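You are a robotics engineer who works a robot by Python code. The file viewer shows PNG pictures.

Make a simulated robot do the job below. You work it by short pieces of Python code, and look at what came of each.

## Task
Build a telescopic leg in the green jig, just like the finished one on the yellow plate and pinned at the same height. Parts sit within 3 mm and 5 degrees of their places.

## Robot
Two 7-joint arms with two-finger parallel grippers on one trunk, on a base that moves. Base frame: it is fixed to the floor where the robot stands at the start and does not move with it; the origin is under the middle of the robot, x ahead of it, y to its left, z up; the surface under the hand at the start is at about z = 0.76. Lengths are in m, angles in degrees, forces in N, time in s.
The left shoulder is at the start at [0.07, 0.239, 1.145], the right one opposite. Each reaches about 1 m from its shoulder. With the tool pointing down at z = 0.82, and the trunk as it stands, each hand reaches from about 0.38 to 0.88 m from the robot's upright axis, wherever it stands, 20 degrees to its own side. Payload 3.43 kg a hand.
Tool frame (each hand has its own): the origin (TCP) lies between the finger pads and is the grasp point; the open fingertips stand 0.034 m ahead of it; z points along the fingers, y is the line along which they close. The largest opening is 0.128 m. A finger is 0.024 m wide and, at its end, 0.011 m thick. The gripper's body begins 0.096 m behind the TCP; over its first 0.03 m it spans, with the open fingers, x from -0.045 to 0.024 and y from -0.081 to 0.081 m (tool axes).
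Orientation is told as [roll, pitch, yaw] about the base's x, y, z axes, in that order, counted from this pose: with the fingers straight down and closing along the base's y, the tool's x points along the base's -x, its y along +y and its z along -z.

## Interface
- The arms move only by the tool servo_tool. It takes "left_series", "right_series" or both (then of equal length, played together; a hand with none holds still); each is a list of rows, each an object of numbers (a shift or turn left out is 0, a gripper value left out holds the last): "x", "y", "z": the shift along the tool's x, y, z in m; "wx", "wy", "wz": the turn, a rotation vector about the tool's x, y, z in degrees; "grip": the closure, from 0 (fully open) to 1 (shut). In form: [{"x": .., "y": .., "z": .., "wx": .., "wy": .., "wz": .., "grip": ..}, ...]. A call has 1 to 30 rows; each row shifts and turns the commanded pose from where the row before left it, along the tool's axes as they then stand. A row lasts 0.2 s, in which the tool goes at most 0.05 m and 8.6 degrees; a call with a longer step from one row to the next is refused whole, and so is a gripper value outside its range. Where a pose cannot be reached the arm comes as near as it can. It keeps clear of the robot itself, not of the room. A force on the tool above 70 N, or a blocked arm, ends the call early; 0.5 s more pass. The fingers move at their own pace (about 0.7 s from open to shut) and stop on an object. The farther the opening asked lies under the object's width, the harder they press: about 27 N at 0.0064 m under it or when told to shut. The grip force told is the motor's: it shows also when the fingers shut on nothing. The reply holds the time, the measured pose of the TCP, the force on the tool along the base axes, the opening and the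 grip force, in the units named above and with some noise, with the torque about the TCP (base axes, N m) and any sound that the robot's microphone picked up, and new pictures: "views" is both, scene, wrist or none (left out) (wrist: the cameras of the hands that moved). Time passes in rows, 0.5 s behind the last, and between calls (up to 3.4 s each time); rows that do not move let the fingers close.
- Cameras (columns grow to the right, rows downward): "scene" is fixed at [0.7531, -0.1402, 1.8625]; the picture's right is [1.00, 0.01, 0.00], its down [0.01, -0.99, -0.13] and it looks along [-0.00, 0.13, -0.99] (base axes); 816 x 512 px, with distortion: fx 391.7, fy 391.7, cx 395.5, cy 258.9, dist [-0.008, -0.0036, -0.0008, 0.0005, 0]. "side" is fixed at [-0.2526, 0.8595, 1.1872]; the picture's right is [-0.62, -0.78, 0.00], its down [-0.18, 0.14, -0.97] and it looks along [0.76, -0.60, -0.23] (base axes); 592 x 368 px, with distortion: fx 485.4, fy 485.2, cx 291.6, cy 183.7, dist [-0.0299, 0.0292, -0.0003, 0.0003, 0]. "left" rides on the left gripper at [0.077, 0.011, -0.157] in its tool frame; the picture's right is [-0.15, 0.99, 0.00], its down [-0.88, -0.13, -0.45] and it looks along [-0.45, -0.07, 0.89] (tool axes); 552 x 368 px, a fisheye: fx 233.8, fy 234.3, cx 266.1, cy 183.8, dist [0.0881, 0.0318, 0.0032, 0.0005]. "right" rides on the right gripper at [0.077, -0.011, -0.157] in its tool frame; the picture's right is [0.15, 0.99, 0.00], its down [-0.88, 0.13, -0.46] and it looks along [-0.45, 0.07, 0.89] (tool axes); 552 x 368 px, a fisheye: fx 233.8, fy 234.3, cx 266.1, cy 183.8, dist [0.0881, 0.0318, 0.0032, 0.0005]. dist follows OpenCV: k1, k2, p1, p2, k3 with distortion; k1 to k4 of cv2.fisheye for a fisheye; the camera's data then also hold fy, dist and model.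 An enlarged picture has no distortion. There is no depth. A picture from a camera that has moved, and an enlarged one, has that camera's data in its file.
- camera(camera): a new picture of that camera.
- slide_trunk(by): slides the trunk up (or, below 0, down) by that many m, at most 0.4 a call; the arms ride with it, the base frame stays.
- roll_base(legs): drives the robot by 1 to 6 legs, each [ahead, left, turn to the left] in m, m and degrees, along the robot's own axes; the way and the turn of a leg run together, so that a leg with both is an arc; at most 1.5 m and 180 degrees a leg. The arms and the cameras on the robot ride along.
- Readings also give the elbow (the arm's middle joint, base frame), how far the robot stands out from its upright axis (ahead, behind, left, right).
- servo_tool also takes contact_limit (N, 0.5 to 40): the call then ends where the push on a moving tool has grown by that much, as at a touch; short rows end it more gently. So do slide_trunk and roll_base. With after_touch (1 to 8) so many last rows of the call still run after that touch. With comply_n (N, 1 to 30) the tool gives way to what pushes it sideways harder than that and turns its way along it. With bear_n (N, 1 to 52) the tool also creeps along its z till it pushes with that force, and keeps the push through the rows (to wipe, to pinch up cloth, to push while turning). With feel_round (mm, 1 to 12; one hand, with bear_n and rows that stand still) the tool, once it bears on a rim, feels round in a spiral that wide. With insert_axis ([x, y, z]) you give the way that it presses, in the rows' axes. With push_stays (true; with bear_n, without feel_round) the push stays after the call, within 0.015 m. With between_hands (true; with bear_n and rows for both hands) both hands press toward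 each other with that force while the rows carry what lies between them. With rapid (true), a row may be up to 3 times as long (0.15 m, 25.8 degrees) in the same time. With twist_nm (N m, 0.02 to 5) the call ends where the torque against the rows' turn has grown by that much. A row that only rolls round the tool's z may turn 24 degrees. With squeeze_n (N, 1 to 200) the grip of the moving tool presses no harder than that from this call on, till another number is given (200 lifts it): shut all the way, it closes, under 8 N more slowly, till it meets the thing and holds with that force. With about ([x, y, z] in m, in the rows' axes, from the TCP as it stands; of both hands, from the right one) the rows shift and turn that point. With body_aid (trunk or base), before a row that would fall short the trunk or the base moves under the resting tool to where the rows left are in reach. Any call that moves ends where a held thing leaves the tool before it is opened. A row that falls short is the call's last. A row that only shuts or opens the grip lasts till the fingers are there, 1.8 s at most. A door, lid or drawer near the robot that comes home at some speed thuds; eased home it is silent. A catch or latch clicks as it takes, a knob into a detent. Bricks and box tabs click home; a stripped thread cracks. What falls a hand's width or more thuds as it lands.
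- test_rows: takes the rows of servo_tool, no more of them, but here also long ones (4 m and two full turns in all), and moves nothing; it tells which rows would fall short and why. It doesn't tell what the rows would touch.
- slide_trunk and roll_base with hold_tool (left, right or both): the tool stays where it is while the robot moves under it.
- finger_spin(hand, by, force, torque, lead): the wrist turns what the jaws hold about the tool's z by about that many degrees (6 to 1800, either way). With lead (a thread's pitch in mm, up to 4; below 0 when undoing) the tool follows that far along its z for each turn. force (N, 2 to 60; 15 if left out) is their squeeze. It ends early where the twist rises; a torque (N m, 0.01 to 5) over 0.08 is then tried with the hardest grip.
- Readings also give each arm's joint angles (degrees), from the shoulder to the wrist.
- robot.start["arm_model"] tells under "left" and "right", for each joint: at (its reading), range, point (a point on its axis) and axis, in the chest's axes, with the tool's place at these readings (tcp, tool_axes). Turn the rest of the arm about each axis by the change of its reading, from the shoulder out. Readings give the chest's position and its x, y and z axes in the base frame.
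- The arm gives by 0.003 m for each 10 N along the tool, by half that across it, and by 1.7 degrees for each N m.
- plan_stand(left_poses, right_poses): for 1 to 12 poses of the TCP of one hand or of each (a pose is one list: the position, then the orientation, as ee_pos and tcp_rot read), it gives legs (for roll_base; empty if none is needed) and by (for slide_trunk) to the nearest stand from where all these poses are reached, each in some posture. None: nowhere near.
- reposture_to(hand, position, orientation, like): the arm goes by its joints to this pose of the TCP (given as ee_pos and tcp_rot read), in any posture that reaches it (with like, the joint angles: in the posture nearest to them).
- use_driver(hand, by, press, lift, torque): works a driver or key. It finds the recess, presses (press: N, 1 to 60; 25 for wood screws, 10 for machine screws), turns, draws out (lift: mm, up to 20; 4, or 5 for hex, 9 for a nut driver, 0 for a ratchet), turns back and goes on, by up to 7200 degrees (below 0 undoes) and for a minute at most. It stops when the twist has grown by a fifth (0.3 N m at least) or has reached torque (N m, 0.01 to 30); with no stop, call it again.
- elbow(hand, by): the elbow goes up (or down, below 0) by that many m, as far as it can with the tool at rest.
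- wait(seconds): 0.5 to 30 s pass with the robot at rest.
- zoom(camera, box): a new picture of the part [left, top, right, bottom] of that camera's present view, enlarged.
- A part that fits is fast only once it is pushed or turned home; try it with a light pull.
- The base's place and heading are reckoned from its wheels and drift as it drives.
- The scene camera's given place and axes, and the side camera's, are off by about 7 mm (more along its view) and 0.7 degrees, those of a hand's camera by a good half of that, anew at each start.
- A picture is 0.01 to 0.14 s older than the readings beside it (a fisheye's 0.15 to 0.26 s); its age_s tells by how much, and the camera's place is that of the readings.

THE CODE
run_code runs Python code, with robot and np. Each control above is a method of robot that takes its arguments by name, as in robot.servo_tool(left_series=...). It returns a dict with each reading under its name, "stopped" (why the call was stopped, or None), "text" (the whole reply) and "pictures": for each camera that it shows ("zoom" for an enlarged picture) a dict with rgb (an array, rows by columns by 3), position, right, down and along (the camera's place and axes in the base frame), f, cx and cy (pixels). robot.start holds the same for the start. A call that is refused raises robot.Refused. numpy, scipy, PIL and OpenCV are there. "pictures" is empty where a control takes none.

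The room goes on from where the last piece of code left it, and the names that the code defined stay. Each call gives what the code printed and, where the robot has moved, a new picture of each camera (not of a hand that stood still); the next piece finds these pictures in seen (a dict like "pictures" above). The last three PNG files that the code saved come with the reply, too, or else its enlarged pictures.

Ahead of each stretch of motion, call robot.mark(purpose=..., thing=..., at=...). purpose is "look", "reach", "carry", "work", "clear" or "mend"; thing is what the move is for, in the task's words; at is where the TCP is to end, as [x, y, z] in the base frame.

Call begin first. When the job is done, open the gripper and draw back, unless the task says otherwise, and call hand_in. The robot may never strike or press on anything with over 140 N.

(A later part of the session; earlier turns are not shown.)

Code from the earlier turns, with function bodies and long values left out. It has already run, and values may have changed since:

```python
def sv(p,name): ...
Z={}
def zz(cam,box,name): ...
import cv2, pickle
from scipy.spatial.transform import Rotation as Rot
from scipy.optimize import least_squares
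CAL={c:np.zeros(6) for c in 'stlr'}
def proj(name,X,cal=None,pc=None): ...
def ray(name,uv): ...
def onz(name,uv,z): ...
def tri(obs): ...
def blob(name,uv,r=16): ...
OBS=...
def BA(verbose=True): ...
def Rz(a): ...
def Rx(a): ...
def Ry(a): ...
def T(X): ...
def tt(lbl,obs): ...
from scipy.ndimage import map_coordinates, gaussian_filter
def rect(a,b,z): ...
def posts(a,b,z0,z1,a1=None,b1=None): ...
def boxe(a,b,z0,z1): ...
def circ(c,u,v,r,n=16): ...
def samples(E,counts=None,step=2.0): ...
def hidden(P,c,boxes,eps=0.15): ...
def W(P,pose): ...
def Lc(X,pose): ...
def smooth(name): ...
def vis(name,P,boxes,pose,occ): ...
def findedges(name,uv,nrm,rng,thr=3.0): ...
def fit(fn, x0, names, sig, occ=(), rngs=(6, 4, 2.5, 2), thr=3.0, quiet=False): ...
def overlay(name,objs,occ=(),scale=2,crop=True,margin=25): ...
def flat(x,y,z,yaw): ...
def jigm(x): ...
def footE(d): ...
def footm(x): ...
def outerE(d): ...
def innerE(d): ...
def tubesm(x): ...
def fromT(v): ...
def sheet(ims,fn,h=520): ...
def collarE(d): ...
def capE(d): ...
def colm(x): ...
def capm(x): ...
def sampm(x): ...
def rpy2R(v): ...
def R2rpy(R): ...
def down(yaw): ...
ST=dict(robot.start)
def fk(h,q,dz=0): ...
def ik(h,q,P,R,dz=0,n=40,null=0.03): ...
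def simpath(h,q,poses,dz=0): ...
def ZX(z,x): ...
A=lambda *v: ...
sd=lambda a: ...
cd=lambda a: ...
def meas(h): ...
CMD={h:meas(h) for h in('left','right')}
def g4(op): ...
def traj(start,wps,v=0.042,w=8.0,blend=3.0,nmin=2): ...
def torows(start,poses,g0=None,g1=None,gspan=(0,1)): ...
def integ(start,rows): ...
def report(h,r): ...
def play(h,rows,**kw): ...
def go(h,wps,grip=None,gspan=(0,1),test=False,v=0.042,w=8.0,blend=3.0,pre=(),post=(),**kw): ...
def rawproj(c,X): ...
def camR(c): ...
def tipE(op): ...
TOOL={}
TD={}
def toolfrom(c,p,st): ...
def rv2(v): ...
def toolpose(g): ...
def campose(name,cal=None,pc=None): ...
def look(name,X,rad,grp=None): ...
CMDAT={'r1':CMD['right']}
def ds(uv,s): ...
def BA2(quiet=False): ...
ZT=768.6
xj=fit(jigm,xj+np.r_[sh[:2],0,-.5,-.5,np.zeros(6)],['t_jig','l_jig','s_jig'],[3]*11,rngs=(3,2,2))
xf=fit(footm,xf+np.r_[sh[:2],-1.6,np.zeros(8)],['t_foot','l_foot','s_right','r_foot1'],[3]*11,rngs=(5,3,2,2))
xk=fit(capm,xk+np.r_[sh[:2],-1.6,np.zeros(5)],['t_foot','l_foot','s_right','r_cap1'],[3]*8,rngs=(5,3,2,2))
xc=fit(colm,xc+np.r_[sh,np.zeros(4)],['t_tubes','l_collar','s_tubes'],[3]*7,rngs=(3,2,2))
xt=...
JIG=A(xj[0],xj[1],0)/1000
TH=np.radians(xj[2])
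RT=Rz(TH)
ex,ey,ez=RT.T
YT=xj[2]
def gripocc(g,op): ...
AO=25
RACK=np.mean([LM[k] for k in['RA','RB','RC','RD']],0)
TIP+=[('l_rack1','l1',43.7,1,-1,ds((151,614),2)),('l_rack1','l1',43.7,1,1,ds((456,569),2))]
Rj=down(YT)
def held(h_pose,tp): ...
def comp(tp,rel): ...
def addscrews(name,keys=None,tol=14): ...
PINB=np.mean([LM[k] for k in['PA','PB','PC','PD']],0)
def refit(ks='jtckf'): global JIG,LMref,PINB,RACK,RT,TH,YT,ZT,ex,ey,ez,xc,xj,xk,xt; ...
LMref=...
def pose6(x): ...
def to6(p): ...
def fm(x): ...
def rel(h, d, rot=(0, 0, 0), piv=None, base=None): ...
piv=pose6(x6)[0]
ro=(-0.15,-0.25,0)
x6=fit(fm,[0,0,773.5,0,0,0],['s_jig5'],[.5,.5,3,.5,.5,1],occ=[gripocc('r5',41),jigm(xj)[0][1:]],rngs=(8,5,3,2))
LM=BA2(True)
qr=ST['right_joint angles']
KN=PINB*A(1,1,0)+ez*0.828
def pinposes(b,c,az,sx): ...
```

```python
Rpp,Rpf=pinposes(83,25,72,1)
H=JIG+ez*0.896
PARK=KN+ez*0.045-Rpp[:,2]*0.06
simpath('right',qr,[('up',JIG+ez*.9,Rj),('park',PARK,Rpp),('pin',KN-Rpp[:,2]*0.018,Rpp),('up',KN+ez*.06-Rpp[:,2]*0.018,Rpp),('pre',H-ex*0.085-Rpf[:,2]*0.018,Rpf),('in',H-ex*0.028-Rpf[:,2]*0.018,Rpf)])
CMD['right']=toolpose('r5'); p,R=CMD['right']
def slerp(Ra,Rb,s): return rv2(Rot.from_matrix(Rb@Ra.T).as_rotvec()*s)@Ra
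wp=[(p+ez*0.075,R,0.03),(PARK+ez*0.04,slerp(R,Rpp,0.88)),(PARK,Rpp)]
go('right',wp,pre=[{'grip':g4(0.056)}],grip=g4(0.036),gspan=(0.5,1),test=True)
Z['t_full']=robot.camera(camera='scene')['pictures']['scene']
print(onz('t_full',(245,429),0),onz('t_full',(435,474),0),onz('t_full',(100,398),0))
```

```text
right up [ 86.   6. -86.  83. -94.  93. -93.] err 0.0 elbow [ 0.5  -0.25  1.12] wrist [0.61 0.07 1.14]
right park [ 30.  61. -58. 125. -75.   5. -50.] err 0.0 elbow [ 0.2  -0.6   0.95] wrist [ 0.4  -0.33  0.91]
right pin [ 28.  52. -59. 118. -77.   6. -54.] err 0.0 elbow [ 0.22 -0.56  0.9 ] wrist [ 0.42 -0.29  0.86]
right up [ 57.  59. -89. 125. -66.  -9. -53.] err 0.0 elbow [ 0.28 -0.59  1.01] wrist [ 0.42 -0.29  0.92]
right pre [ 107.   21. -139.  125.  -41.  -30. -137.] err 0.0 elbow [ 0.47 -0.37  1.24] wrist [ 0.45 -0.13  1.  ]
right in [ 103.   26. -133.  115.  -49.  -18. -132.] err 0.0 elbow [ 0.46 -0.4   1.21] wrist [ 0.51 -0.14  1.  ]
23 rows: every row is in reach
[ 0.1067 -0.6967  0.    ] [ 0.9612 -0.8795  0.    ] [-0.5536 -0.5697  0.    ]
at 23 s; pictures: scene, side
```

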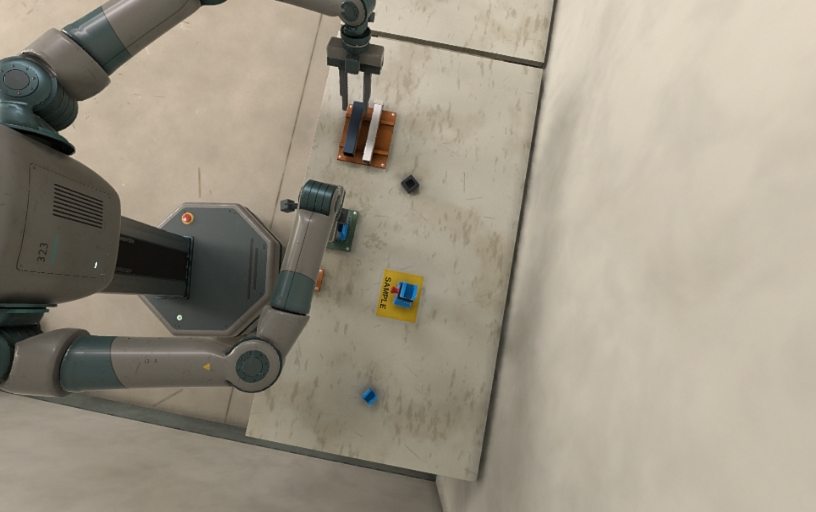

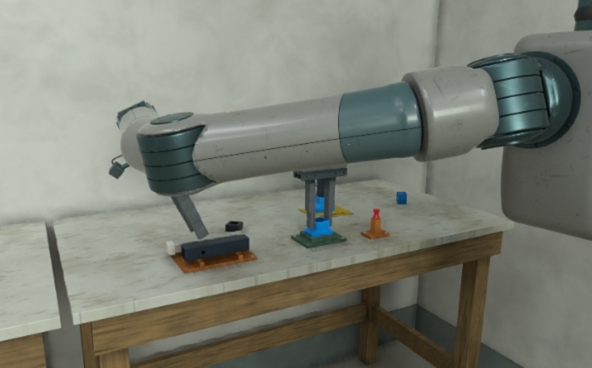

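```python
Rpp,Rpf=pinposes(83,25,90,1)
PARK=KN+ez*0.045-Rpp[:,2]*0.06
simpath('right',qr,[('up',JIG+ez*.9,Rj),('park',PARK,Rpp),('pin',KN-Rpp[:,2]*0.018,Rpp),('up',KN+ez*.06-Rpp[:,2]*0.018,Rpp),('pre',H-ex*0.085-Rpf[:,2]*0.018,Rpf),('in',H-ex*0.028-Rpf[:,2]*0.018,Rpf)])
wp=[(p+ez*0.085,R,0.03),(PARK+ez*0.04,slerp(R,Rpp,0.88)),(PARK,Rpp)]
robot.mark(purpose='clear',thing='blue foot',at=list(PARK))
r=go('right',wp,pre=[{'grip':g4(0.056)},{'grip':g4(0.056)}],grip=g4(0.036),gspan=(0.5,1))
look('r_jig6',JIG+ez*0.795,0.07,'r6');look('r_pin6',[PINB,PINB+ez*0.05],0.035,'r6');look('t_jig6',JIG+ez*0.8,0.07);look('s_jig6',JIG+ez*0.8,0.06)
look('r_samp6',[A(.791,-.109,.78),A(.791,-.109,1.05)],0.035,'r6');look('r_rack6',RACK,0.11,'r6')
for n in['r_jig6','r_pin6','r_rack6']: addscrews(n)
sheet([overlay(n,fm(x6)+jigm(xj)) for n in['r_jig6','t_jig6']],'o1.png',700)
sheet([np.asarray(Z[n]['rgb']) for n in['r_samp6','r_pin6']],'o2.png',750)
```

```text
right up [ 86.   6. -86.  83. -94.  93. -93.] err 0.0 elbow [ 0.5  -0.25  1.12] wrist [0.61 0.07 1.14]
right park [ 32.  55. -50. 111. -43.  36. -81.] err 0.0 elbow [ 0.23 -0.57  0.93] wrist [ 0.49 -0.36  0.91]
right pin [ 31.  48. -53. 106. -46.  34. -84.] err 0.0 elbow [ 0.24 -0.54  0.89] wrist [ 0.5  -0.32  0.86]
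right up [ 37.  52. -55. 112. -48.  31. -75.] err 0.0 elbow [ 0.26 -0.56  0.93] wrist [ 0.5  -0.32  0.92]
right pre [  56.   35.  -72.  125. -130.   38.  -77.] err 0.0 elbow [ 0.38 -0.46  0.94] wrist [ 0.45 -0.13  1.  ]
right in [  61.   35.  -75.  115. -118.   32.  -87.] err 0.0 elbow [ 0.4  -0.46  0.97] wrist [ 0.51 -0.14  1.  ]
right t 29.1 stop: None pos [ 0.5302 -0.13    0.8813] T [ -40.8 -212.1  881.3] rot [1.2, 82.6, -99.4] | meas-cmd(T) [-0.5 -2.2  1. ] [-0.4  -0.15 -0.3 ]
   F(T) [-0.   0.1  0.5] M(T) [-0.03  0.03  0.04] open 0.035 gf 0.0 q [26.8, 52.5, -41.8, 111.7, -51.0, 38.9, -74.2] elbow [0.2176, -0.5654, 0.9079] chest [0.0045, 0.0006, 1.1446]
    {"right joints allow a turn about the tool's z of": [340.0, -110.0]}
r_jig6 {}
r_pin6 {}
r_rack6 {}
at 29 s; pictures: scene, right, side, o1.png, o2.png
```

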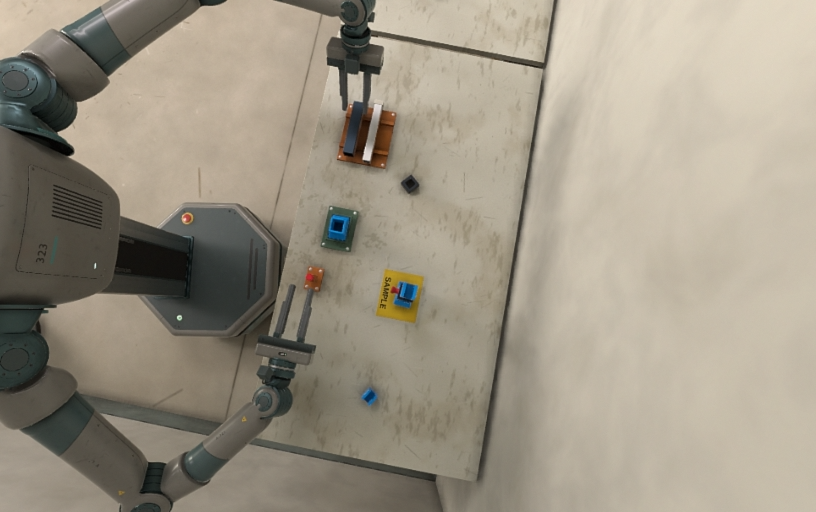

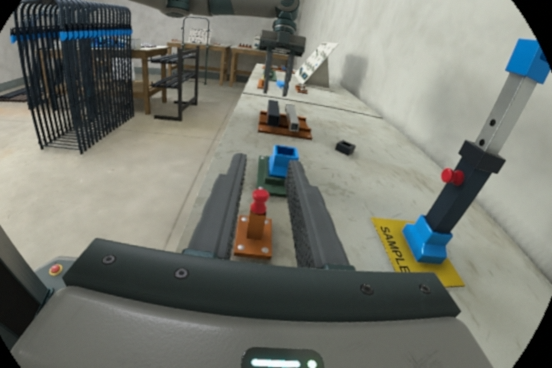

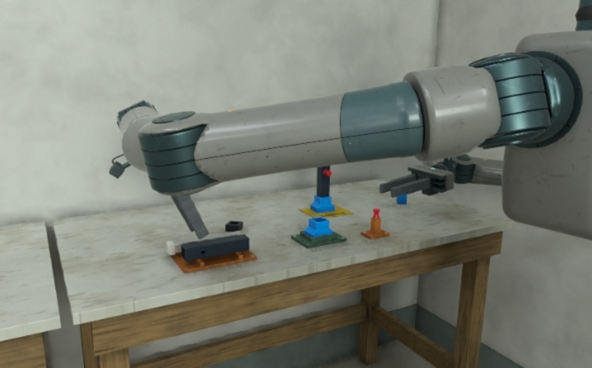

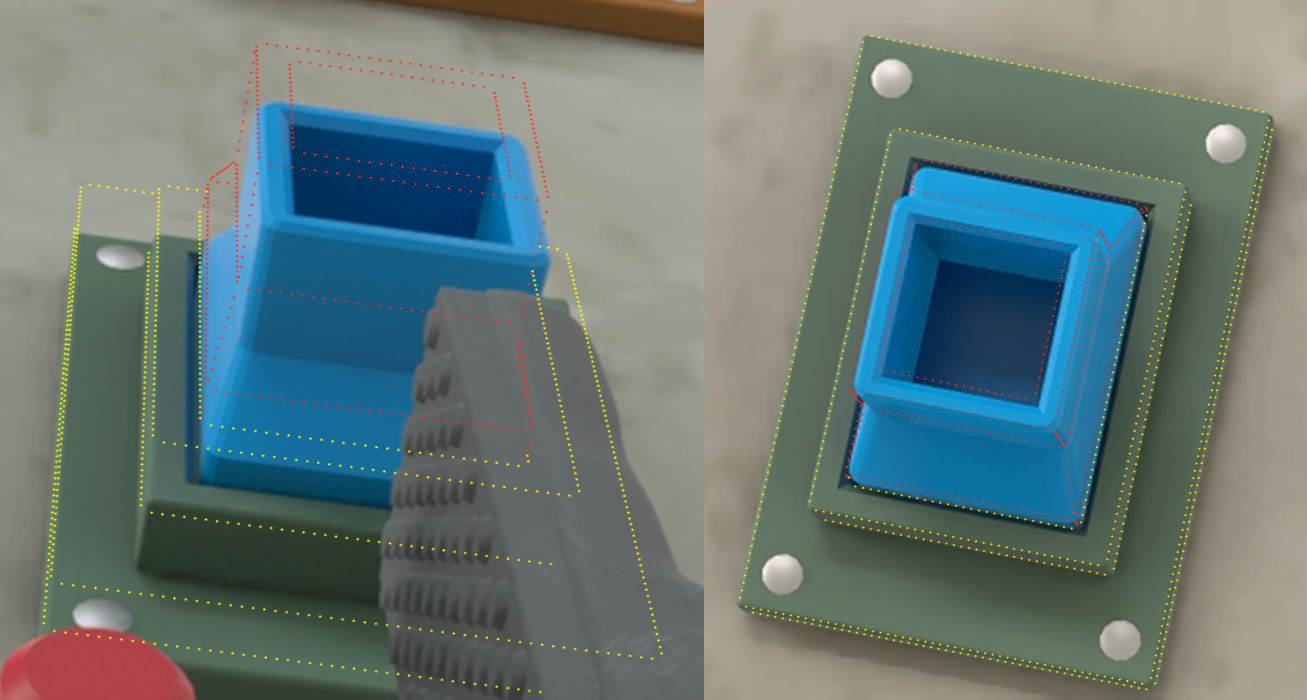

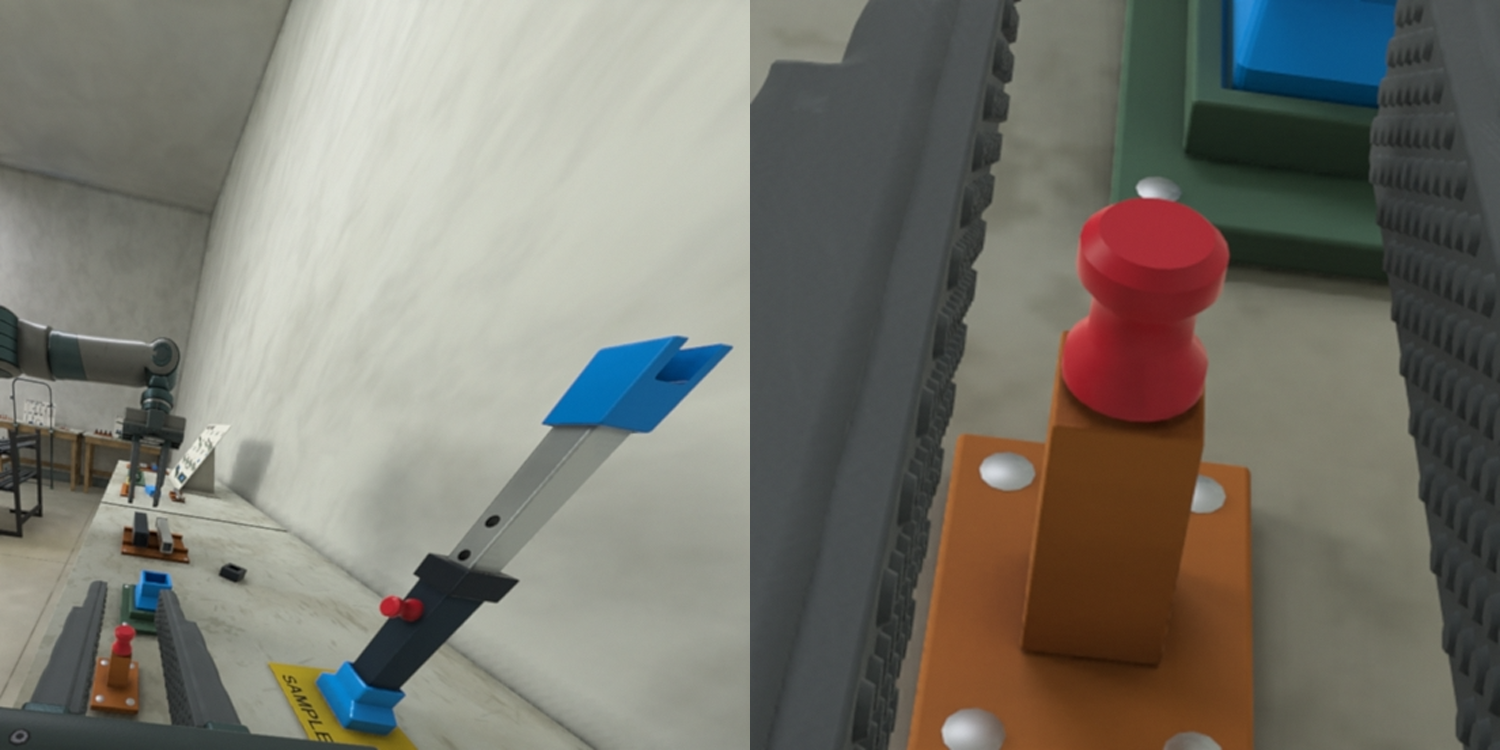

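```python
s_=750/552
OBS['PA']['r_pin6']=blob('r_pin6',ds((1007-750,471),s_),27);OBS['JB']['r_pin6']=ds((1158-750,189),s_);OBS['PB']['r_pin6']=ds((973-750,733),s_)
OBS['S1']['r_samp6']=ds((269,663),s_)
OBS['KT']={'r_pin6':ds((1154-750,232),s_),'r_pin5':ds((254,445),796/552),'s_pin5':ds((1151-796,294),796/373)+[130,0]}
OBS['SH1']={'r_samp6':ds((492,521),s_),'s_sample_top':A(302,251)}
OBS['SH2']={'r_samp6':ds((464,555),s_),'s_sample_top':A(300,308)}
look('r_tip6',[W(A(0,25,20),toolpose('r6')),W(A(0,-25,20),toolpose('r6'))],0.022,'r6')
look('s_tip6',[W(A(0,25,0),toolpose('r6')),W(A(0,-25,0),toolpose('r6'))],0.04)
look('t_tip6',[W(A(0,25,0),toolpose('r6')),W(A(0,-25,0),toolpose('r6'))],0.04)
look('t_tipl1',[W(A(0,25,0),toolpose('l1')),W(A(0,-25,0),toolpose('l1'))],0.04)
look('s_tipl1',[W(A(0,25,0),toolpose('l1')),W(A(0,-25,0),toolpose('l1'))],0.04)
sheet([overlay(n,[tipE(35)+(TOOL['r6'],)],crop=False) for n in['s_tip6']],'o1.png',746)
sheet([overlay(n,[tipE(35)+(TOOL['r6'],)],crop=False,scale=1) for n in['t_tip6']],'o2.png',510)
sheet([overlay(n,[tipE(43.7)+(TOOL['l1'],)],crop=False) for n in['s_tipl1']],'o3.png',746)
```

```text
at 29 s; pictures: o1.png, o2.png, o3.png
```

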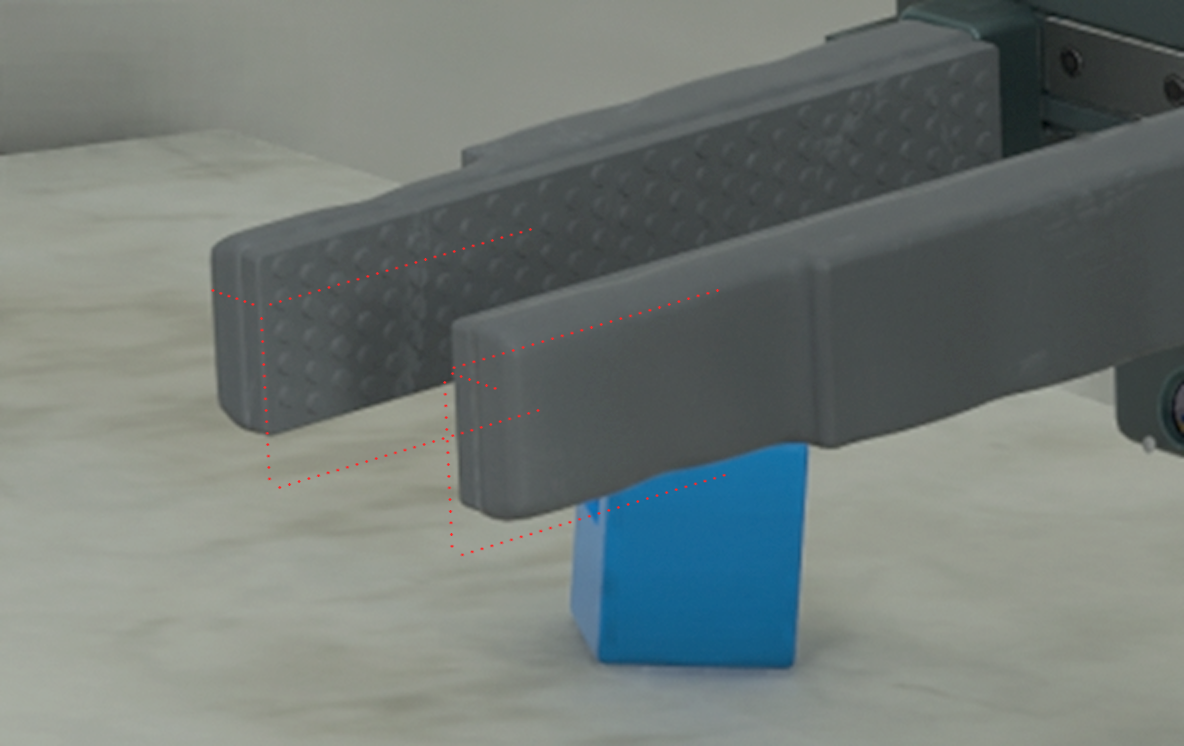

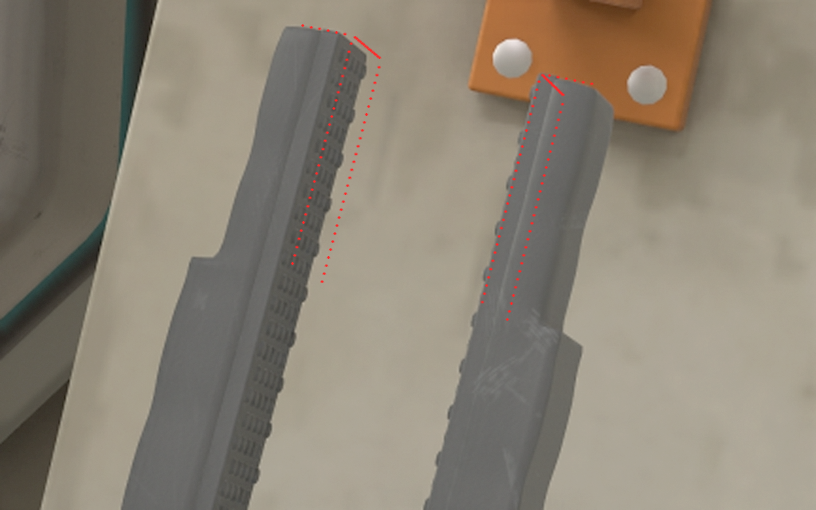

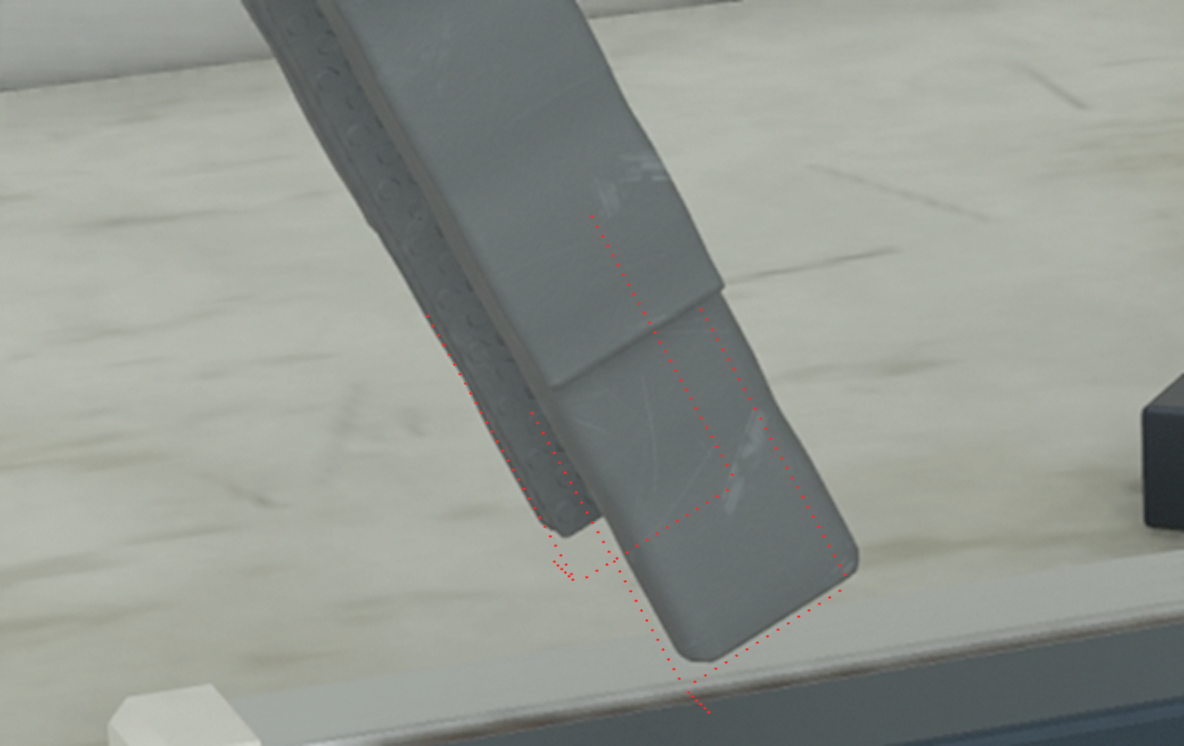

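```python
TIP+=[('s_tip6','r6',35,1,1,ds((260,255),2)),('s_tip6','r6',35,-1,1,ds((268,434),2)),('s_tip6','r6',35,1,-1,ds((452,321),2)),('s_tip6','r6',35,-1,-1,ds((459,503),2)),
('t_tip6','r6',35,1,-1,A(341,33)),('t_tip6','r6',35,1,1,A(539,73)),('s_tipl1','l1',43.7,1,1,ds((566,539),2))]
import inspect
def BA2(quiet=False):
    keys=list(OBS); X0=np.array([tri(OBS[k]) for k in keys])*1000; G=[g for g in TOOL if any(t[1]==g for t in TIP) or any(Z[n].get('grp')==g for k in keys for n in OBS[k])]
    byn={}
    for i,k in enumerate(keys):
        for n,uv in OBS[k].items(): byn.setdefault(n,[]).append((i,uv))
    byn={n:([a for a,b in v],np.array([b for a,b in v],float)) for n,v in byn.items()}
    def setx(x):
        for i,c in enumerate('stlr'): CAL[c]=np.r_[x[6*i:6*i+3]/1000,np.radians(x[6*i+3:6*i+6])]
        for i,g in enumerate(G): TD[g]=x[27+6*i:33+6*i]
        return x[24:27],x[27+6*len(G):].reshape(-1,3)
    def res(x):
        (zt,dy,wx),X=setx(x); r=[]
        for n,(ii,uv) in byn.items(): r+=list(((proj(n,X[ii]/1000)-uv)/0.6).ravel())
        for n,g,op,sx,sy,uv in TIP: r+=list((proj(n,W(A(sx*wx,sy*(op/2+dy),zt),toolpose(g)))-uv)/1.2)
        for i,c in enumerate('stlr'):
            s=1 if c in 'st' else 0.6
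            r+=list(x[6*i:6*i+3]/(A(8,8,16)*s))+list(x[6*i+3:6*i+6]/(0.7*s))
        for g in G: r+=list(TD[g]/A(.9,.9,.9,.06,.06,.06))
        zs=A(*[X[keys.index(k)][2] for k in keys if k[0] in 'RJP' and len(k)==2]); r+=list((zs-np.mean(zs))/0.2)
        zf=A(*[X[keys.index(k)][2] for k in ['F1','F2','F3','F4']]); r+=list((zf-np.mean(zf))/0.2)
        r+=[(dy-1)/0.5,(wx-11.7)/0.3,(zt-33.7)/0.4]
        return np.array(r)
    x0=np.r_[np.concatenate([np.r_[CAL[c][:3]*1000,np.degrees(CAL[c][3:])] for c in 'stlr']),33,1,12,np.zeros(6*len(G)),X0.ravel()]
    s=least_squares(res,x0); s=least_squares(res,s.x,loss='soft_l1',f_scale=2); tp,X=setx(s.x)
    print('tip',tp,'rms',np.sqrt(np.mean(s.fun**2)),'max',abs(s.fun).max())
    for i,c in enumerate('stlr'): print(c,s.x[6*i:6*i+6].round(2))
    for g in G: print(g,TD[g].round(2),toolpose(g)[0],((toolpose(g)[0]-CMDAT[g][0])*1000).round(1) if g in CMDAT else '')
    if not quiet:
        for k,P in zip(keys,X): print(k,P.round(1),{n:np.round(proj(n,P/1000)-uv,1).tolist() for n,uv in OBS[k].items()})
    return dict(zip(keys,X/1000))
LM=BA2(True)
for n in['r_jig6','r_pin6','r_rack6','l_jig1','t_jig6']: addscrews(n,tol=6)
LM=BA2();refit()
xt=fit(tubesm,xt,['t_tubes','l_tubes','s_tubes','r_tubes','l_rack1','r_rack4','r_rack6'],[3]*21,occ=[gripocc('l1',45)],rngs=(3,2,2))
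```

```text
tip [33.7124  0.8515 11.6325] rms 0.5369095593682314 max 2.318729252269994
s [ 1.01  3.22 -6.22  0.06  0.62 -0.45]
t [-1.18  3.89 23.16 -0.51  0.74 -0.38]
l [ 2.2  -5.91  8.   -0.03  0.58  0.29]
r [-0.7  -4.51  3.74  0.24 -0.01  0.18]
l0 [-0.34 -0.51 -0.14  0.01 -0.04  0.  ] [0.6169 0.1762 1.0939] 
r0 [-0.46  0.25 -0.03 -0.    0.01  0.01] [ 0.4651 -0.237   1.0082] 
r1 [ 0.11 -0.5   0.14 -0.01 -0.   -0.01] [ 0.6551 -0.4484  0.8868] [-2.8 -0.7  1.8]
l1 [ 0.83 -0.13 -1.07  0.03 -0.01  0.02] [0.6523 0.3986 0.8638] [-0.2  0.5 -1.4]
r4 [ 0.31  1.22  0.4   0.03 -0.01 -0.  ] [0.61   0.0726 0.8517] [1.3 1.5 0.7]
r5 [-0.19 -0.3   0.28  0.    0.03  0.01] [0.6074 0.0706 0.8292] [-1.5 -0.2 -0.8]
r6 [-0.16  0.18  0.39 -0.01  0.03  0.01] [ 0.5302 -0.1302  0.8817] [-0.8 -2.2  1.4]
r_jig6 {'RB': ([-0.5, -0.8], np.float64(1.07)), 'RD': ([-0.0, -0.3], np.float64(1.19)), 'JA': ([-0.7, -0.1], np.float64(0.97)), 'JB': ([-1.1, -0.3], np.float64(0.87))}
r_pin6 {'JB': ([-0.9, -0.6], np.float64(0.88)), 'PA': ([-0.0, -0.0], np.float64(0.98))}
r_rack6 {'RB': ([-1.0, -0.8], np.float64(1.04)), 'RD': ([-0.1, -0.3], np.float64(1.19))}
l_jig1 {'JA': ([4.4, -1.1], np.float64(0.99)), 'PA': ([3.2, -1.1], np.float64(1.18))}
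t_jig6 {'JA': ([0.7, 0.5], np.float64(0.97)), 'JB': ([0.8, 0.0], np.float64(0.96)), 'JC': ([0.9, 0.5], np.float64(0.96)), 'JD': ([1.0, -0.3], np.float64(0.96))}
tip [33.707   0.8539 11.6296] rms 0.5722741641923828 max 2.6805245957478974
s [ 1.2   3.66 -6.    0.07  0.61 -0.46]
t [-0.48  3.57 23.21 -0.53  0.71 -0.4 ]
l [ 2.36 -5.99  7.98 -0.06  0.54  0.3 ]
r [-0.72 -4.55  3.87  0.23  0.01  0.15]
l0 [-0.43 -0.46 -0.24  0.03 -0.03  0.04] [0.6168 0.1762 1.0938] 
r0 [-0.37  0.18 -0.06 -0.    0.01  0.01] [ 0.4651 -0.2371  1.0082] 
r1 [ 0.25 -0.47  0.21 -0.01 -0.   -0.01] [ 0.6553 -0.4483  0.8869] [-2.7 -0.7  1.9]
l1 [ 0.65 -0.05 -1.06  0.03 -0.01 -0.03] [0.6521 0.3987 0.8639] [-0.4  0.6 -1.4]
r4 [ 0.26  1.16  0.45  0.03 -0.01 -0.  ] [0.6099 0.0726 0.8517] [1.2 1.5 0.7]
r5 [-0.22 -0.38  0.32  0.    0.03  0.  ] [0.6074 0.0705 0.8292] [-1.5 -0.3 -0.8]
r6 [-0.1   0.19  0.37 -0.02  0.03  0.01] [ 0.5303 -0.1302  0.8817] [-0.8 -2.2  1.3]
RA [630.  430.  767.9] {'t_tubes': [0.4, -0.1], 'l_tubes': [0.4, -0.1], 's_tubes': [0.3, -0.3], 'r_tubes': [0.1, -0.3], 'l_rack1': [0.3, 0.0], 'r_rack4': [0.0, -0.3]}
RB [602.2 278.2 768. ] {'t_tubes': [-0.0, 0.1], 'l_tubes': [0.1, -0.7], 's_tubes': [0.2, 0.1], 'r_tubes': [-0.2, 0.7], 'l_rack1': [0.0, -0.0], 'r_rack4': [0.2, 0.4], 'r_jig6': [-0.2, 0.1], 'r_rack6': [0.3, 0.1]}
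RC [752.2 407.5 768. ] {'t_tubes': [0.1, 0.1], 'l_tubes': [-0.2, -0.2], 'r_tubes': [0.0, -0.0], 'l_rack1': [0.0, -0.1], 'r_rack4': [0.0, 0.1]}
RD [724.8 255.8 768. ] {'t_tubes': [0.2, 0.3], 'l_tubes': [-0.3, -0.0], 'r_tubes': [-0.1, -0.0], 'l_rack1': [0.5, -0.4], 'r_rack4': [0.0, 0.2], 'r_jig6': [-0.4, -0.1], 'r_rack6': [-0.3, -0.1]}
JA [583.6 127.  767.9] {'t_jig': [0.2, -0.0], 'l_jig': [0.1, 0.3], 's_jig': [-0.0, -0.3], 'r_jig': [0.0, -0.2], 'l_rack1': [1.6, -0.6], 'r_jig4': [-0.2, 0.0], 'r_jig5': [-0.2, 0.1], 'r_jig6': [0.4, -0.1], 'l_jig1': [-1.2, 0.1], 't_jig6': [-0.1, -0.2]}
JB [565.3  26.6 768.1] {'t_jig': [-0.0, -0.0], 'l_jig': [0.2, 0.3], 's_jig': [0.0, -0.1], 'r_jig': [0.3, 0.1], 'r_jig4': [0.1, -0.3], 'r_jig5': [0.1, -0.3], 'r_pin6': [0.3, 0.4], 'r_jig6': [0.5, 0.1], 't_jig6': [-0.6, 0.0]}
JC [650.5 114.9 767.9] {'t_jig': [0.4, 0.2], 'l_jig': [0.1, 0.1], 's_jig': [0.2, -0.3], 't_jig6': [-0.2, -0.2]}
JD [632.3  14.4 768. ] {'t_jig': [0.2, 0.0], 'l_jig': [0.3, 0.3], 't_jig6': [-0.3, 0.1]}
PA [532.3 -43.6 767.9] {'t_jig': [0.1, 0.1], 'l_jig': [-0.1, 0.7], 's_jig': [0.4, -0.2], 'r_jig': [-0.1, -0.2], 'r_pin4': [0.1, 0.1], 'r_pin5': [0.1, -0.1], 'r_pin6': [-0.2, -0.1], 'l_jig1': [0.2, 0.0]}
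PB [523.8 -91.  768. ] {'t_jig': [0.2, 0.4], 'l_jig': [0.0, 0.5], 's_jig': [0.1, 0.1], 'r_jig': [-0.2, 0.2], 'r_pin4': [-0.0, 0.0], 'r_pin5': [0.1, -0.2], 'r_pin6': [-0.1, -0.2]}
PC [559.9 -48.6 768. ] {'t_jig': [0.1, 0.1], 'l_jig': [0.2, 0.3], 's_jig': [0.2, -0.1], 'r_pin4': [0.1, 0.0], 'r_pin5': [0.0, -0.2]}
PD [551.4 -95.9 768. ] {'t_jig': [0.2, 0.1], 'r_jig': [0.1, -0.1]}
S1 [736.  -39.1 761.2] {'t_sample': [0.4, -0.2], 's_sample_bot': [0.5, 0.0], 'r_samp6': [-0.7, -0.4]}
S2 [843.5 -58.5 761. ] {'t_sample': [-0.2, 0.2], 's_sample_bot': [-0.3, -0.0]}
S3 [ 713.  -166.2  761.1] {'t_sample': [0.1, 0.0], 's_sample_bot': [-0.2, -0.0], 'l_jig': [-0.2, -0.3]}
F1 [ 640.3 -428.9  805.1] {'t_foot': [0.8, 1.4], 'l_foot': [0.8, 0.3], 'r_tip1': [-1.1, -0.5]}
F2 [ 670.9 -429.1  805. ] {'t_foot': [-0.5, -0.2], 'l_foot': [-0.2, -1.4], 'r_tip1': [1.1, 0.3]}
F3 [ 670.8 -459.6  804.9] {'t_foot': [-0.3, -1.1], 'l_foot': [-0.2, 0.7], 'r_tip1': [-0.1, 0.6]}
F4 [ 640.  -459.2  805. ] {'t_foot': [0.6, -0.0], 'l_foot': [-0.4, -0.5], 'r_tip1': [0.0, -0.1]}
FS [ 655.3 -444.6  805.3] {'t_foot': [-0.1, 0.0], 'l_foot': [-0.2, 0.1], 's_right': [-0.4, 0.4]}
KT [541.7 -69.8 831.6] {'r_pin6': [-0.5, -0.0], 'r_pin5': [-0.2, 0.6], 's_pin5': [-0.2, 0.2]}
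SH1 [ 779.5 -106.8  959.5] {'r_samp6': [-0.0, 0.1], 's_sample_top': [0.0, -0.1]}
SH2 [ 779.9 -106.8  934.3] {'r_samp6': [-0.1, 0.2], 's_sample_top': [-0.0, -0.1]}
fit [608.17  70.8  -10.26 778.95 767.41  23.15  32.75  29.67  38.82  41.4   58.72] sd [0.03 0.03 0.05 0.05 0.05 0.06 0.08 0.05 0.05 0.04 0.04] n 1717 med 0.43
fit [629.72 275.07 792.85 -10.24  14.85 150.38  12.81 110.21   4.05 680.14 257.04 788.66 -10.5   10.71 166.22 179.2   12.49  70.4   24.96   3.91   8.75] sd [0.02 0.04 0.03 0.01 0.01 0.06 0.03 0.15 0.1  0.03 0.05 0.03 0.02 0.01 0.09 0.1  0.04 0.16 0.08 0.06 0.05] n 4843 med 0.39
at 29 s; pictures: none, as the robot has not moved
```

```python
def gripocc(g,op):
    o=op/2
    return ([([-12.5,o,-96],[12.5,o+13,34.5]),([-12.5,-o-13,-96],[12.5,-o,34.5]),([-12.5,o,-96],[12.5,o+20,-11]),([-12.5,-o-20,-96],[12.5,-o,-11]),([-45,-72,-180],[24,72,-94])],toolpose(g) if isinstance(g,str) else g)
xfj=fit(footm,np.r_[JIG[:2]*1000,768,YT,23,32,16,26,45,20,15.2],['r_jig6','t_jig6','s_jig6'],[3,3,.01,3]+[1]*7,occ=[gripocc('r6',35),jigm(xj)[0][1:]],rngs=(5,3,2,2))
print(T(xfj[:3]/1000))
po=tubesm(xt)[0][2]; ax=po[1][:,2]
RGo=ZX(-ax*sd(AO)-ez*cd(AO),ax); PGo=W(A(0,0,95),po)-RGo[:,2]*0.018
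CMD['left']=toolpose('l1')
robot.mark(purpose='reach',thing='outer tube',at=list(PGo))
r=go('left',[(PGo-RGo[:,2]*0.042,RGo),(PGo,RGo)],v=0.018,blend=2)
look('l_rack2',RACK+ez*0.015,0.105,'l2')
sheet([overlay('l_rack2',tubesm(xt),crop=False)],'o1.png',900)
```

```text
fit [608.4   70.14 768.   -10.32  23.76  32.14  15.63  25.49  44.49  19.97  15.12] sd [0.02 0.03 0.01 0.07 0.04 0.05 0.05 0.06 0.04 0.02 0.03] n 718 med 0.4
[  0.3433  -0.6105 767.9999]
left t 30.8 stop: None pos [0.6474 0.3781 0.81  ] T [-16.3 309.4 810. ] rot [-0.2, -24.8, -100.0] | meas-cmd(T) [-0.9  1.9  0.8] [0.2  0.18 0.15]
   F(T) [-0.5  0.2  0.7] M(T) [ 0.03 -0.04  0.01] open 0.0437 gf 0.0 q [67.6, 52.9, -70.6, 75.5, 101.3, -83.5, -81.4] elbow [0.3354, 0.562, 1.0461] chest [0.0045, 0.0005, 1.1446]
    {"left joints allow a turn about the tool's z of": [90.0, -260.0]}
at 31 s; pictures: scene, left, side, o1.png
```

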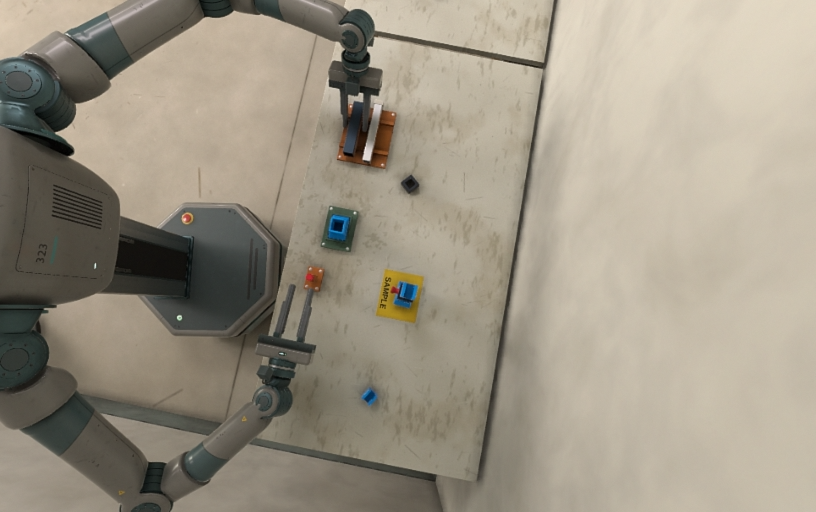

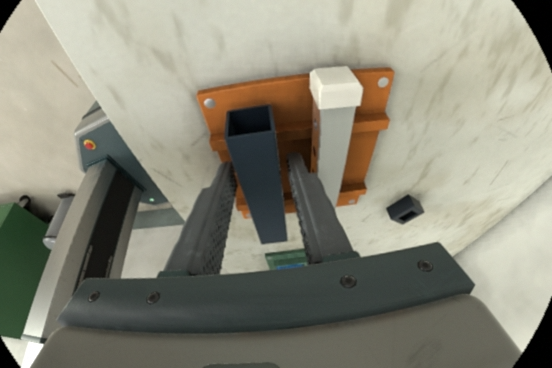

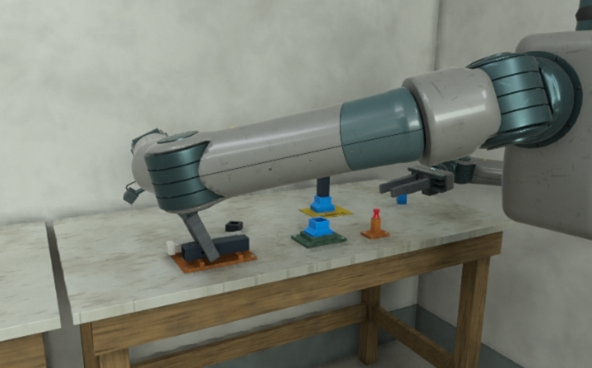

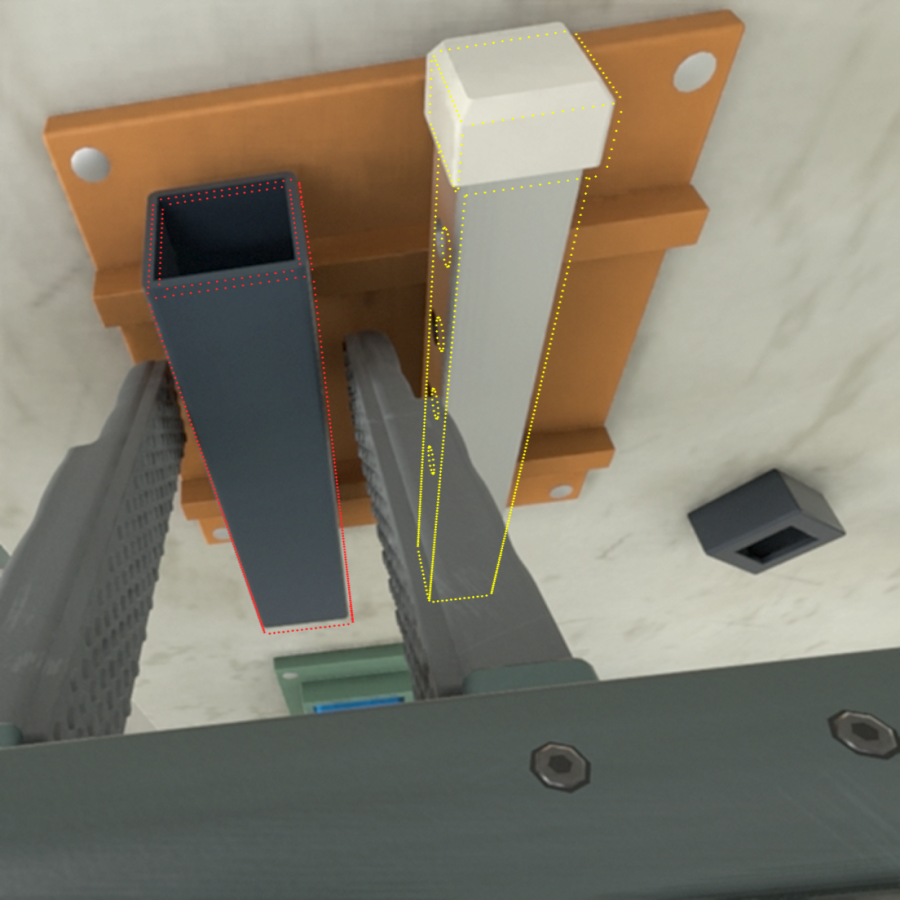

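```python
def locate(g,names,objs,occ=(),rngs=(10,6,3,2),sig=(1.2,1.2,1.2,.1,.1,.1)):
    def fn(x): TD[g]=np.array(x); return objs
    x=fit(fn,TD.get(g,np.zeros(6)),names,sig,occ=occ,rngs=rngs); TD[g]=x
    print(g,'T',T(toolpose(g)[0]).round(1),'true-cmd',((toolpose(g)[0]-CMDAT[g][0])@RT*1000).round(1))
locate('l2',['l_rack2'],tubesm(xt),[gripocc('l2',44)],rngs=(7,5,3,2))
robot.mark(purpose='reach',thing='outer tube',at=list(PGo))
r=play('left',[{'grip':1.0}])
look('l_rack2b',RACK+ez*0.015,0.105,'l2');look('t_rack2b',RACK+ez*0.015,0.105);look('s_rack2b',RACK+ez*0.015,0.09)
def om(x): return [outerE(xt[4:9])+((po[0]+RT@x[:3]/1000,rv2(RT@np.radians(x[3:6]))@po[1]),)]
xo=fit(om,np.zeros(6),['l_rack2b','t_rack2b','s_rack2b'],[2,1,1,.3,.3,.5],occ=[gripocc('l2',31)])
relO=held(om(xo)[0][2],toolpose('l2')); print(relO)
def inv(rl): return (-rl[1].T@rl[0],rl[1].T)
FJ=A(xfj[0],xfj[1],0)/1000
tgt=comp((FJ+ez*0.8205,Rz(np.radians(YT+180))),inv(relO))
CMD['left']=toolpose('l2'); p,R=CMD['left']; n_=(ey+ez)/np.sqrt(2)
wp=[(p+ez*0.05,R,0.03),((p+tgt[0])/2*A(1,1,0)+ez*0.93,rv2(n_*np.pi/2)@R),(tgt[0]+ez*0.025,tgt[1]),tgt+(0.02,)]
go('left',wp,test=True,w=8.4,blend=2.5)
```

```text
fit [ 0.54 -1.08  1.63 -0.1  -0.01  0.01] sd [0.04 0.07 0.1  0.06 0.07 0.03] n 460 med 0.39
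l2 T [-15.7 307.9 810.9] true-cmd [-0.3  0.5  1.7]
left t 31.3 stop: None pos [0.6474 0.3782 0.81  ] T [-16.3 309.5 810. ] rot [-0.2, -24.9, -100.0] | meas-cmd(T) [-0.9  2.   0.8] [0.1  0.18 0.15]
   F(T) [-0.2 -0.7  0.5] M(T) [ 0.11 -0.05 -0.02] open 0.0297 gf 26.9 q [67.6, 52.9, -70.6, 75.5, 101.3, -83.5, -81.4] elbow [0.3354, 0.562, 1.0461] chest [0.0046, 0.0005, 1.1446]
    {'left_mean force': [-0.13, -0.4, -0.29], 'right_mean force': [-0.02, -0.21, -0.05], "left joints allow a turn about the tool's z of": [90.0, -260.0]}
fit [-0.33  0.26  0.21 -0.12  0.53 -0.02] sd [0.04 0.05 0.07 0.04 0.11 0.02] n 799 med 0.41
(array([-0.0857, -0.0002,  0.0595]), array([[ 0.0009,  0.4198,  0.9076],
       [ 1.    , -0.0075,  0.0025],
       [ 0.0078,  0.9076, -0.4198]]))
27 rows: every row is in reach
at 31 s; pictures: scene, left, side, 130_zoom.png, 132_zoom.png, 134_zoom.png
```

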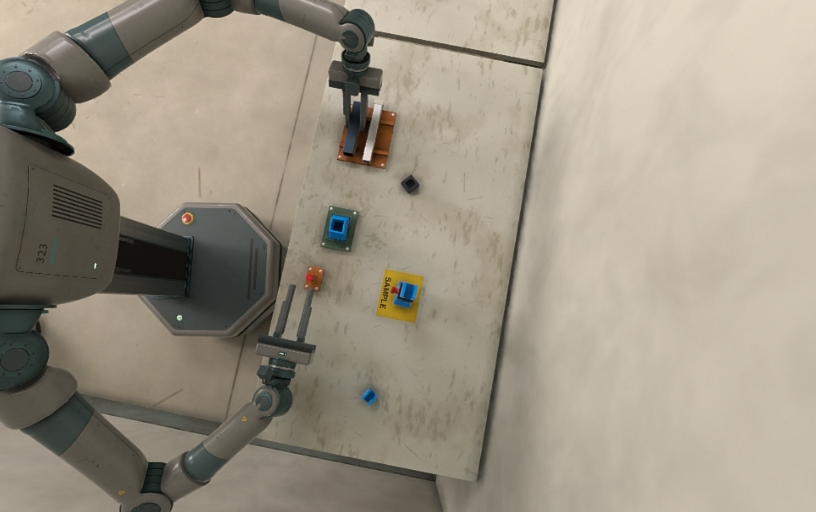

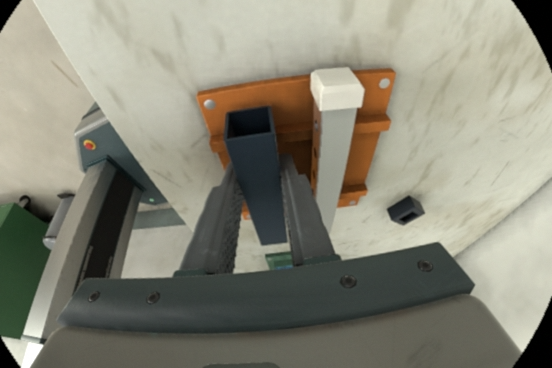

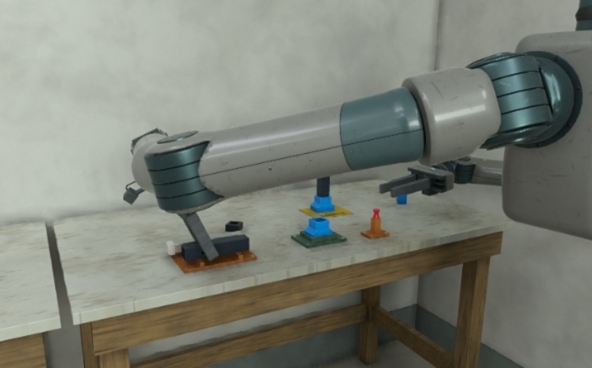

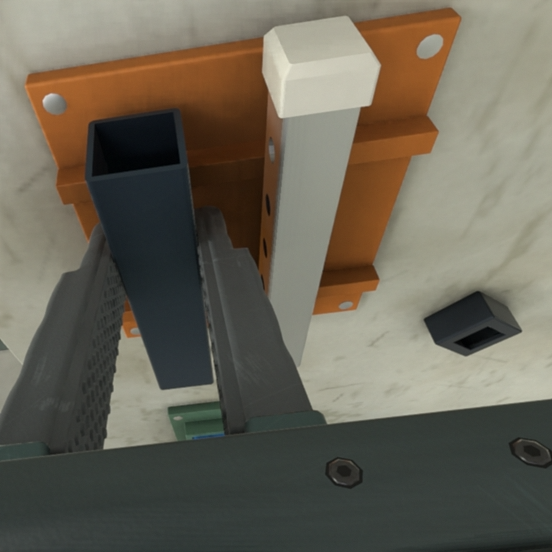

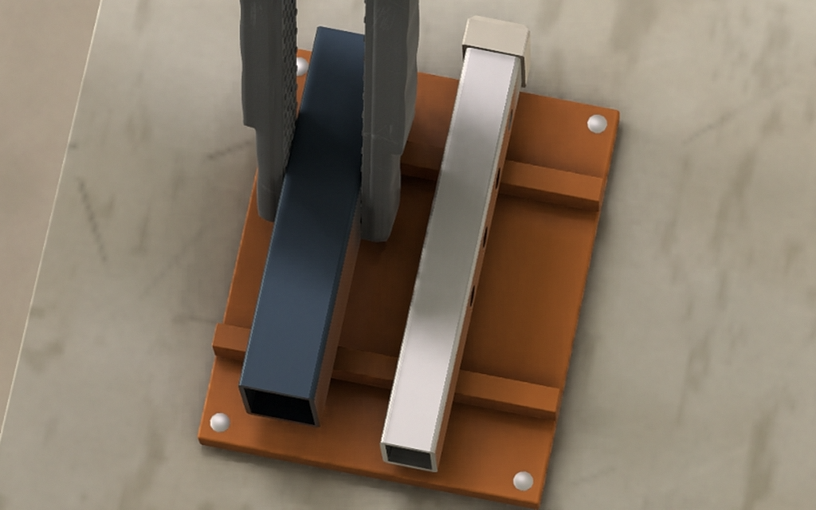

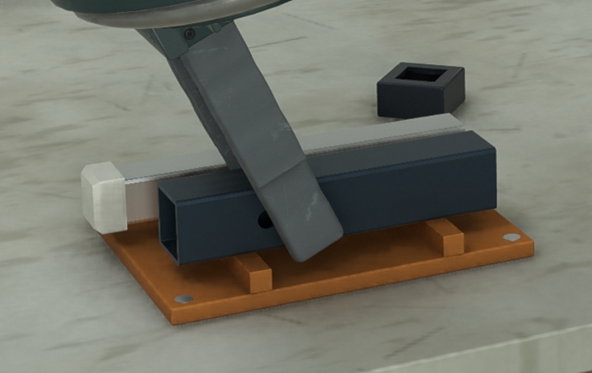

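```python
def squared(rl,axis=0):
    # remove roll about the part's own z so that its face normal lies along the closing line
    R=rl[1]; z=R[:,2]; y=A(0,np.sign(R[1,axis]),0); y=y-z*(y@z); y/=np.linalg.norm(y)
    return (rl[0],np.array([y,np.cross(z,y),z]).T if axis==0 else np.array([np.cross(y,z),y,z]).T)
relO=squared(relO)
tgt=comp((FJ+ez*0.8205,Rz(np.radians(YT+180))),inv(relO))
wp=[(p+ez*0.05,R,0.03),((p+tgt[0])/2*A(1,1,0)+ez*0.93,rv2(n_*np.pi/2)@R),(tgt[0]+ez*0.025,tgt[1]),tgt+(0.02,)]
robot.mark(purpose='carry',thing='outer tube',at=list(tgt[0]-ez*0.04))
r=go('left',wp,w=8.4,blend=2.5)
look('l_jig3',[JIG+ez*0.79,JIG+ez*0.83],0.05,'l3');look('l_tube3',[JIG+ez*0.79,JIG+ez*0.96],0.04,'l3');look('r_o3',[JIG+ez*0.79,JIG+ez*0.84],0.04,'r6');look('r_o3b',[JIG+ez*0.79,JIG+ez*0.96],0.03,'r6')
look('s_o3',JIG+ez*0.82,0.06);look('t_o3',[JIG+ez*0.79,JIG+ez*0.96],0.05)
def om(x): return [outerE(xt[4:9])+(pose6(x),)]
pp=comp(toolpose('l3'),relO); xo=to6((pp[0],pp[1]@Rz(np.pi))); print(xo)
sheet([overlay(n,om(xo)+footm(xfj)+jigm(xj),crop=False) for n in['l_jig3','r_o3']],'o1.png',740)
sheet([overlay(n,om(xo)+footm(xfj)+jigm(xj)) for n in['s_o3','t_o3']],'o2.png',740)
```

```text
left t 37.1 stop: None pos [0.6117 0.088  0.9221] T [  0.4  17.6 922.1] rot [-0.2, 65.2, 79.7] | meas-cmd(T) [ 0.   0.2 -1.2] [-0.02 -0.23  0.17]
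   F(T) [ 0.7 -0.2 -2.6] M(T) [ 0.05 -0.   -0.01] open 0.0298 gf 27.0 q [76.5, 44.4, -87.3, 89.9, 144.7, -54.9, 99.2] elbow [0.3903, 0.5152, 1.0682] chest [0.0046, -0.0017, 1.1442]
    {"left joints allow a turn about the tool's z of": [290.0, -80.0]}
[  1.1851  -0.7676 820.1807   0.0099  -0.2755   0.1219]
at 37 s; pictures: scene, left, side, o1.png, o2.png
```

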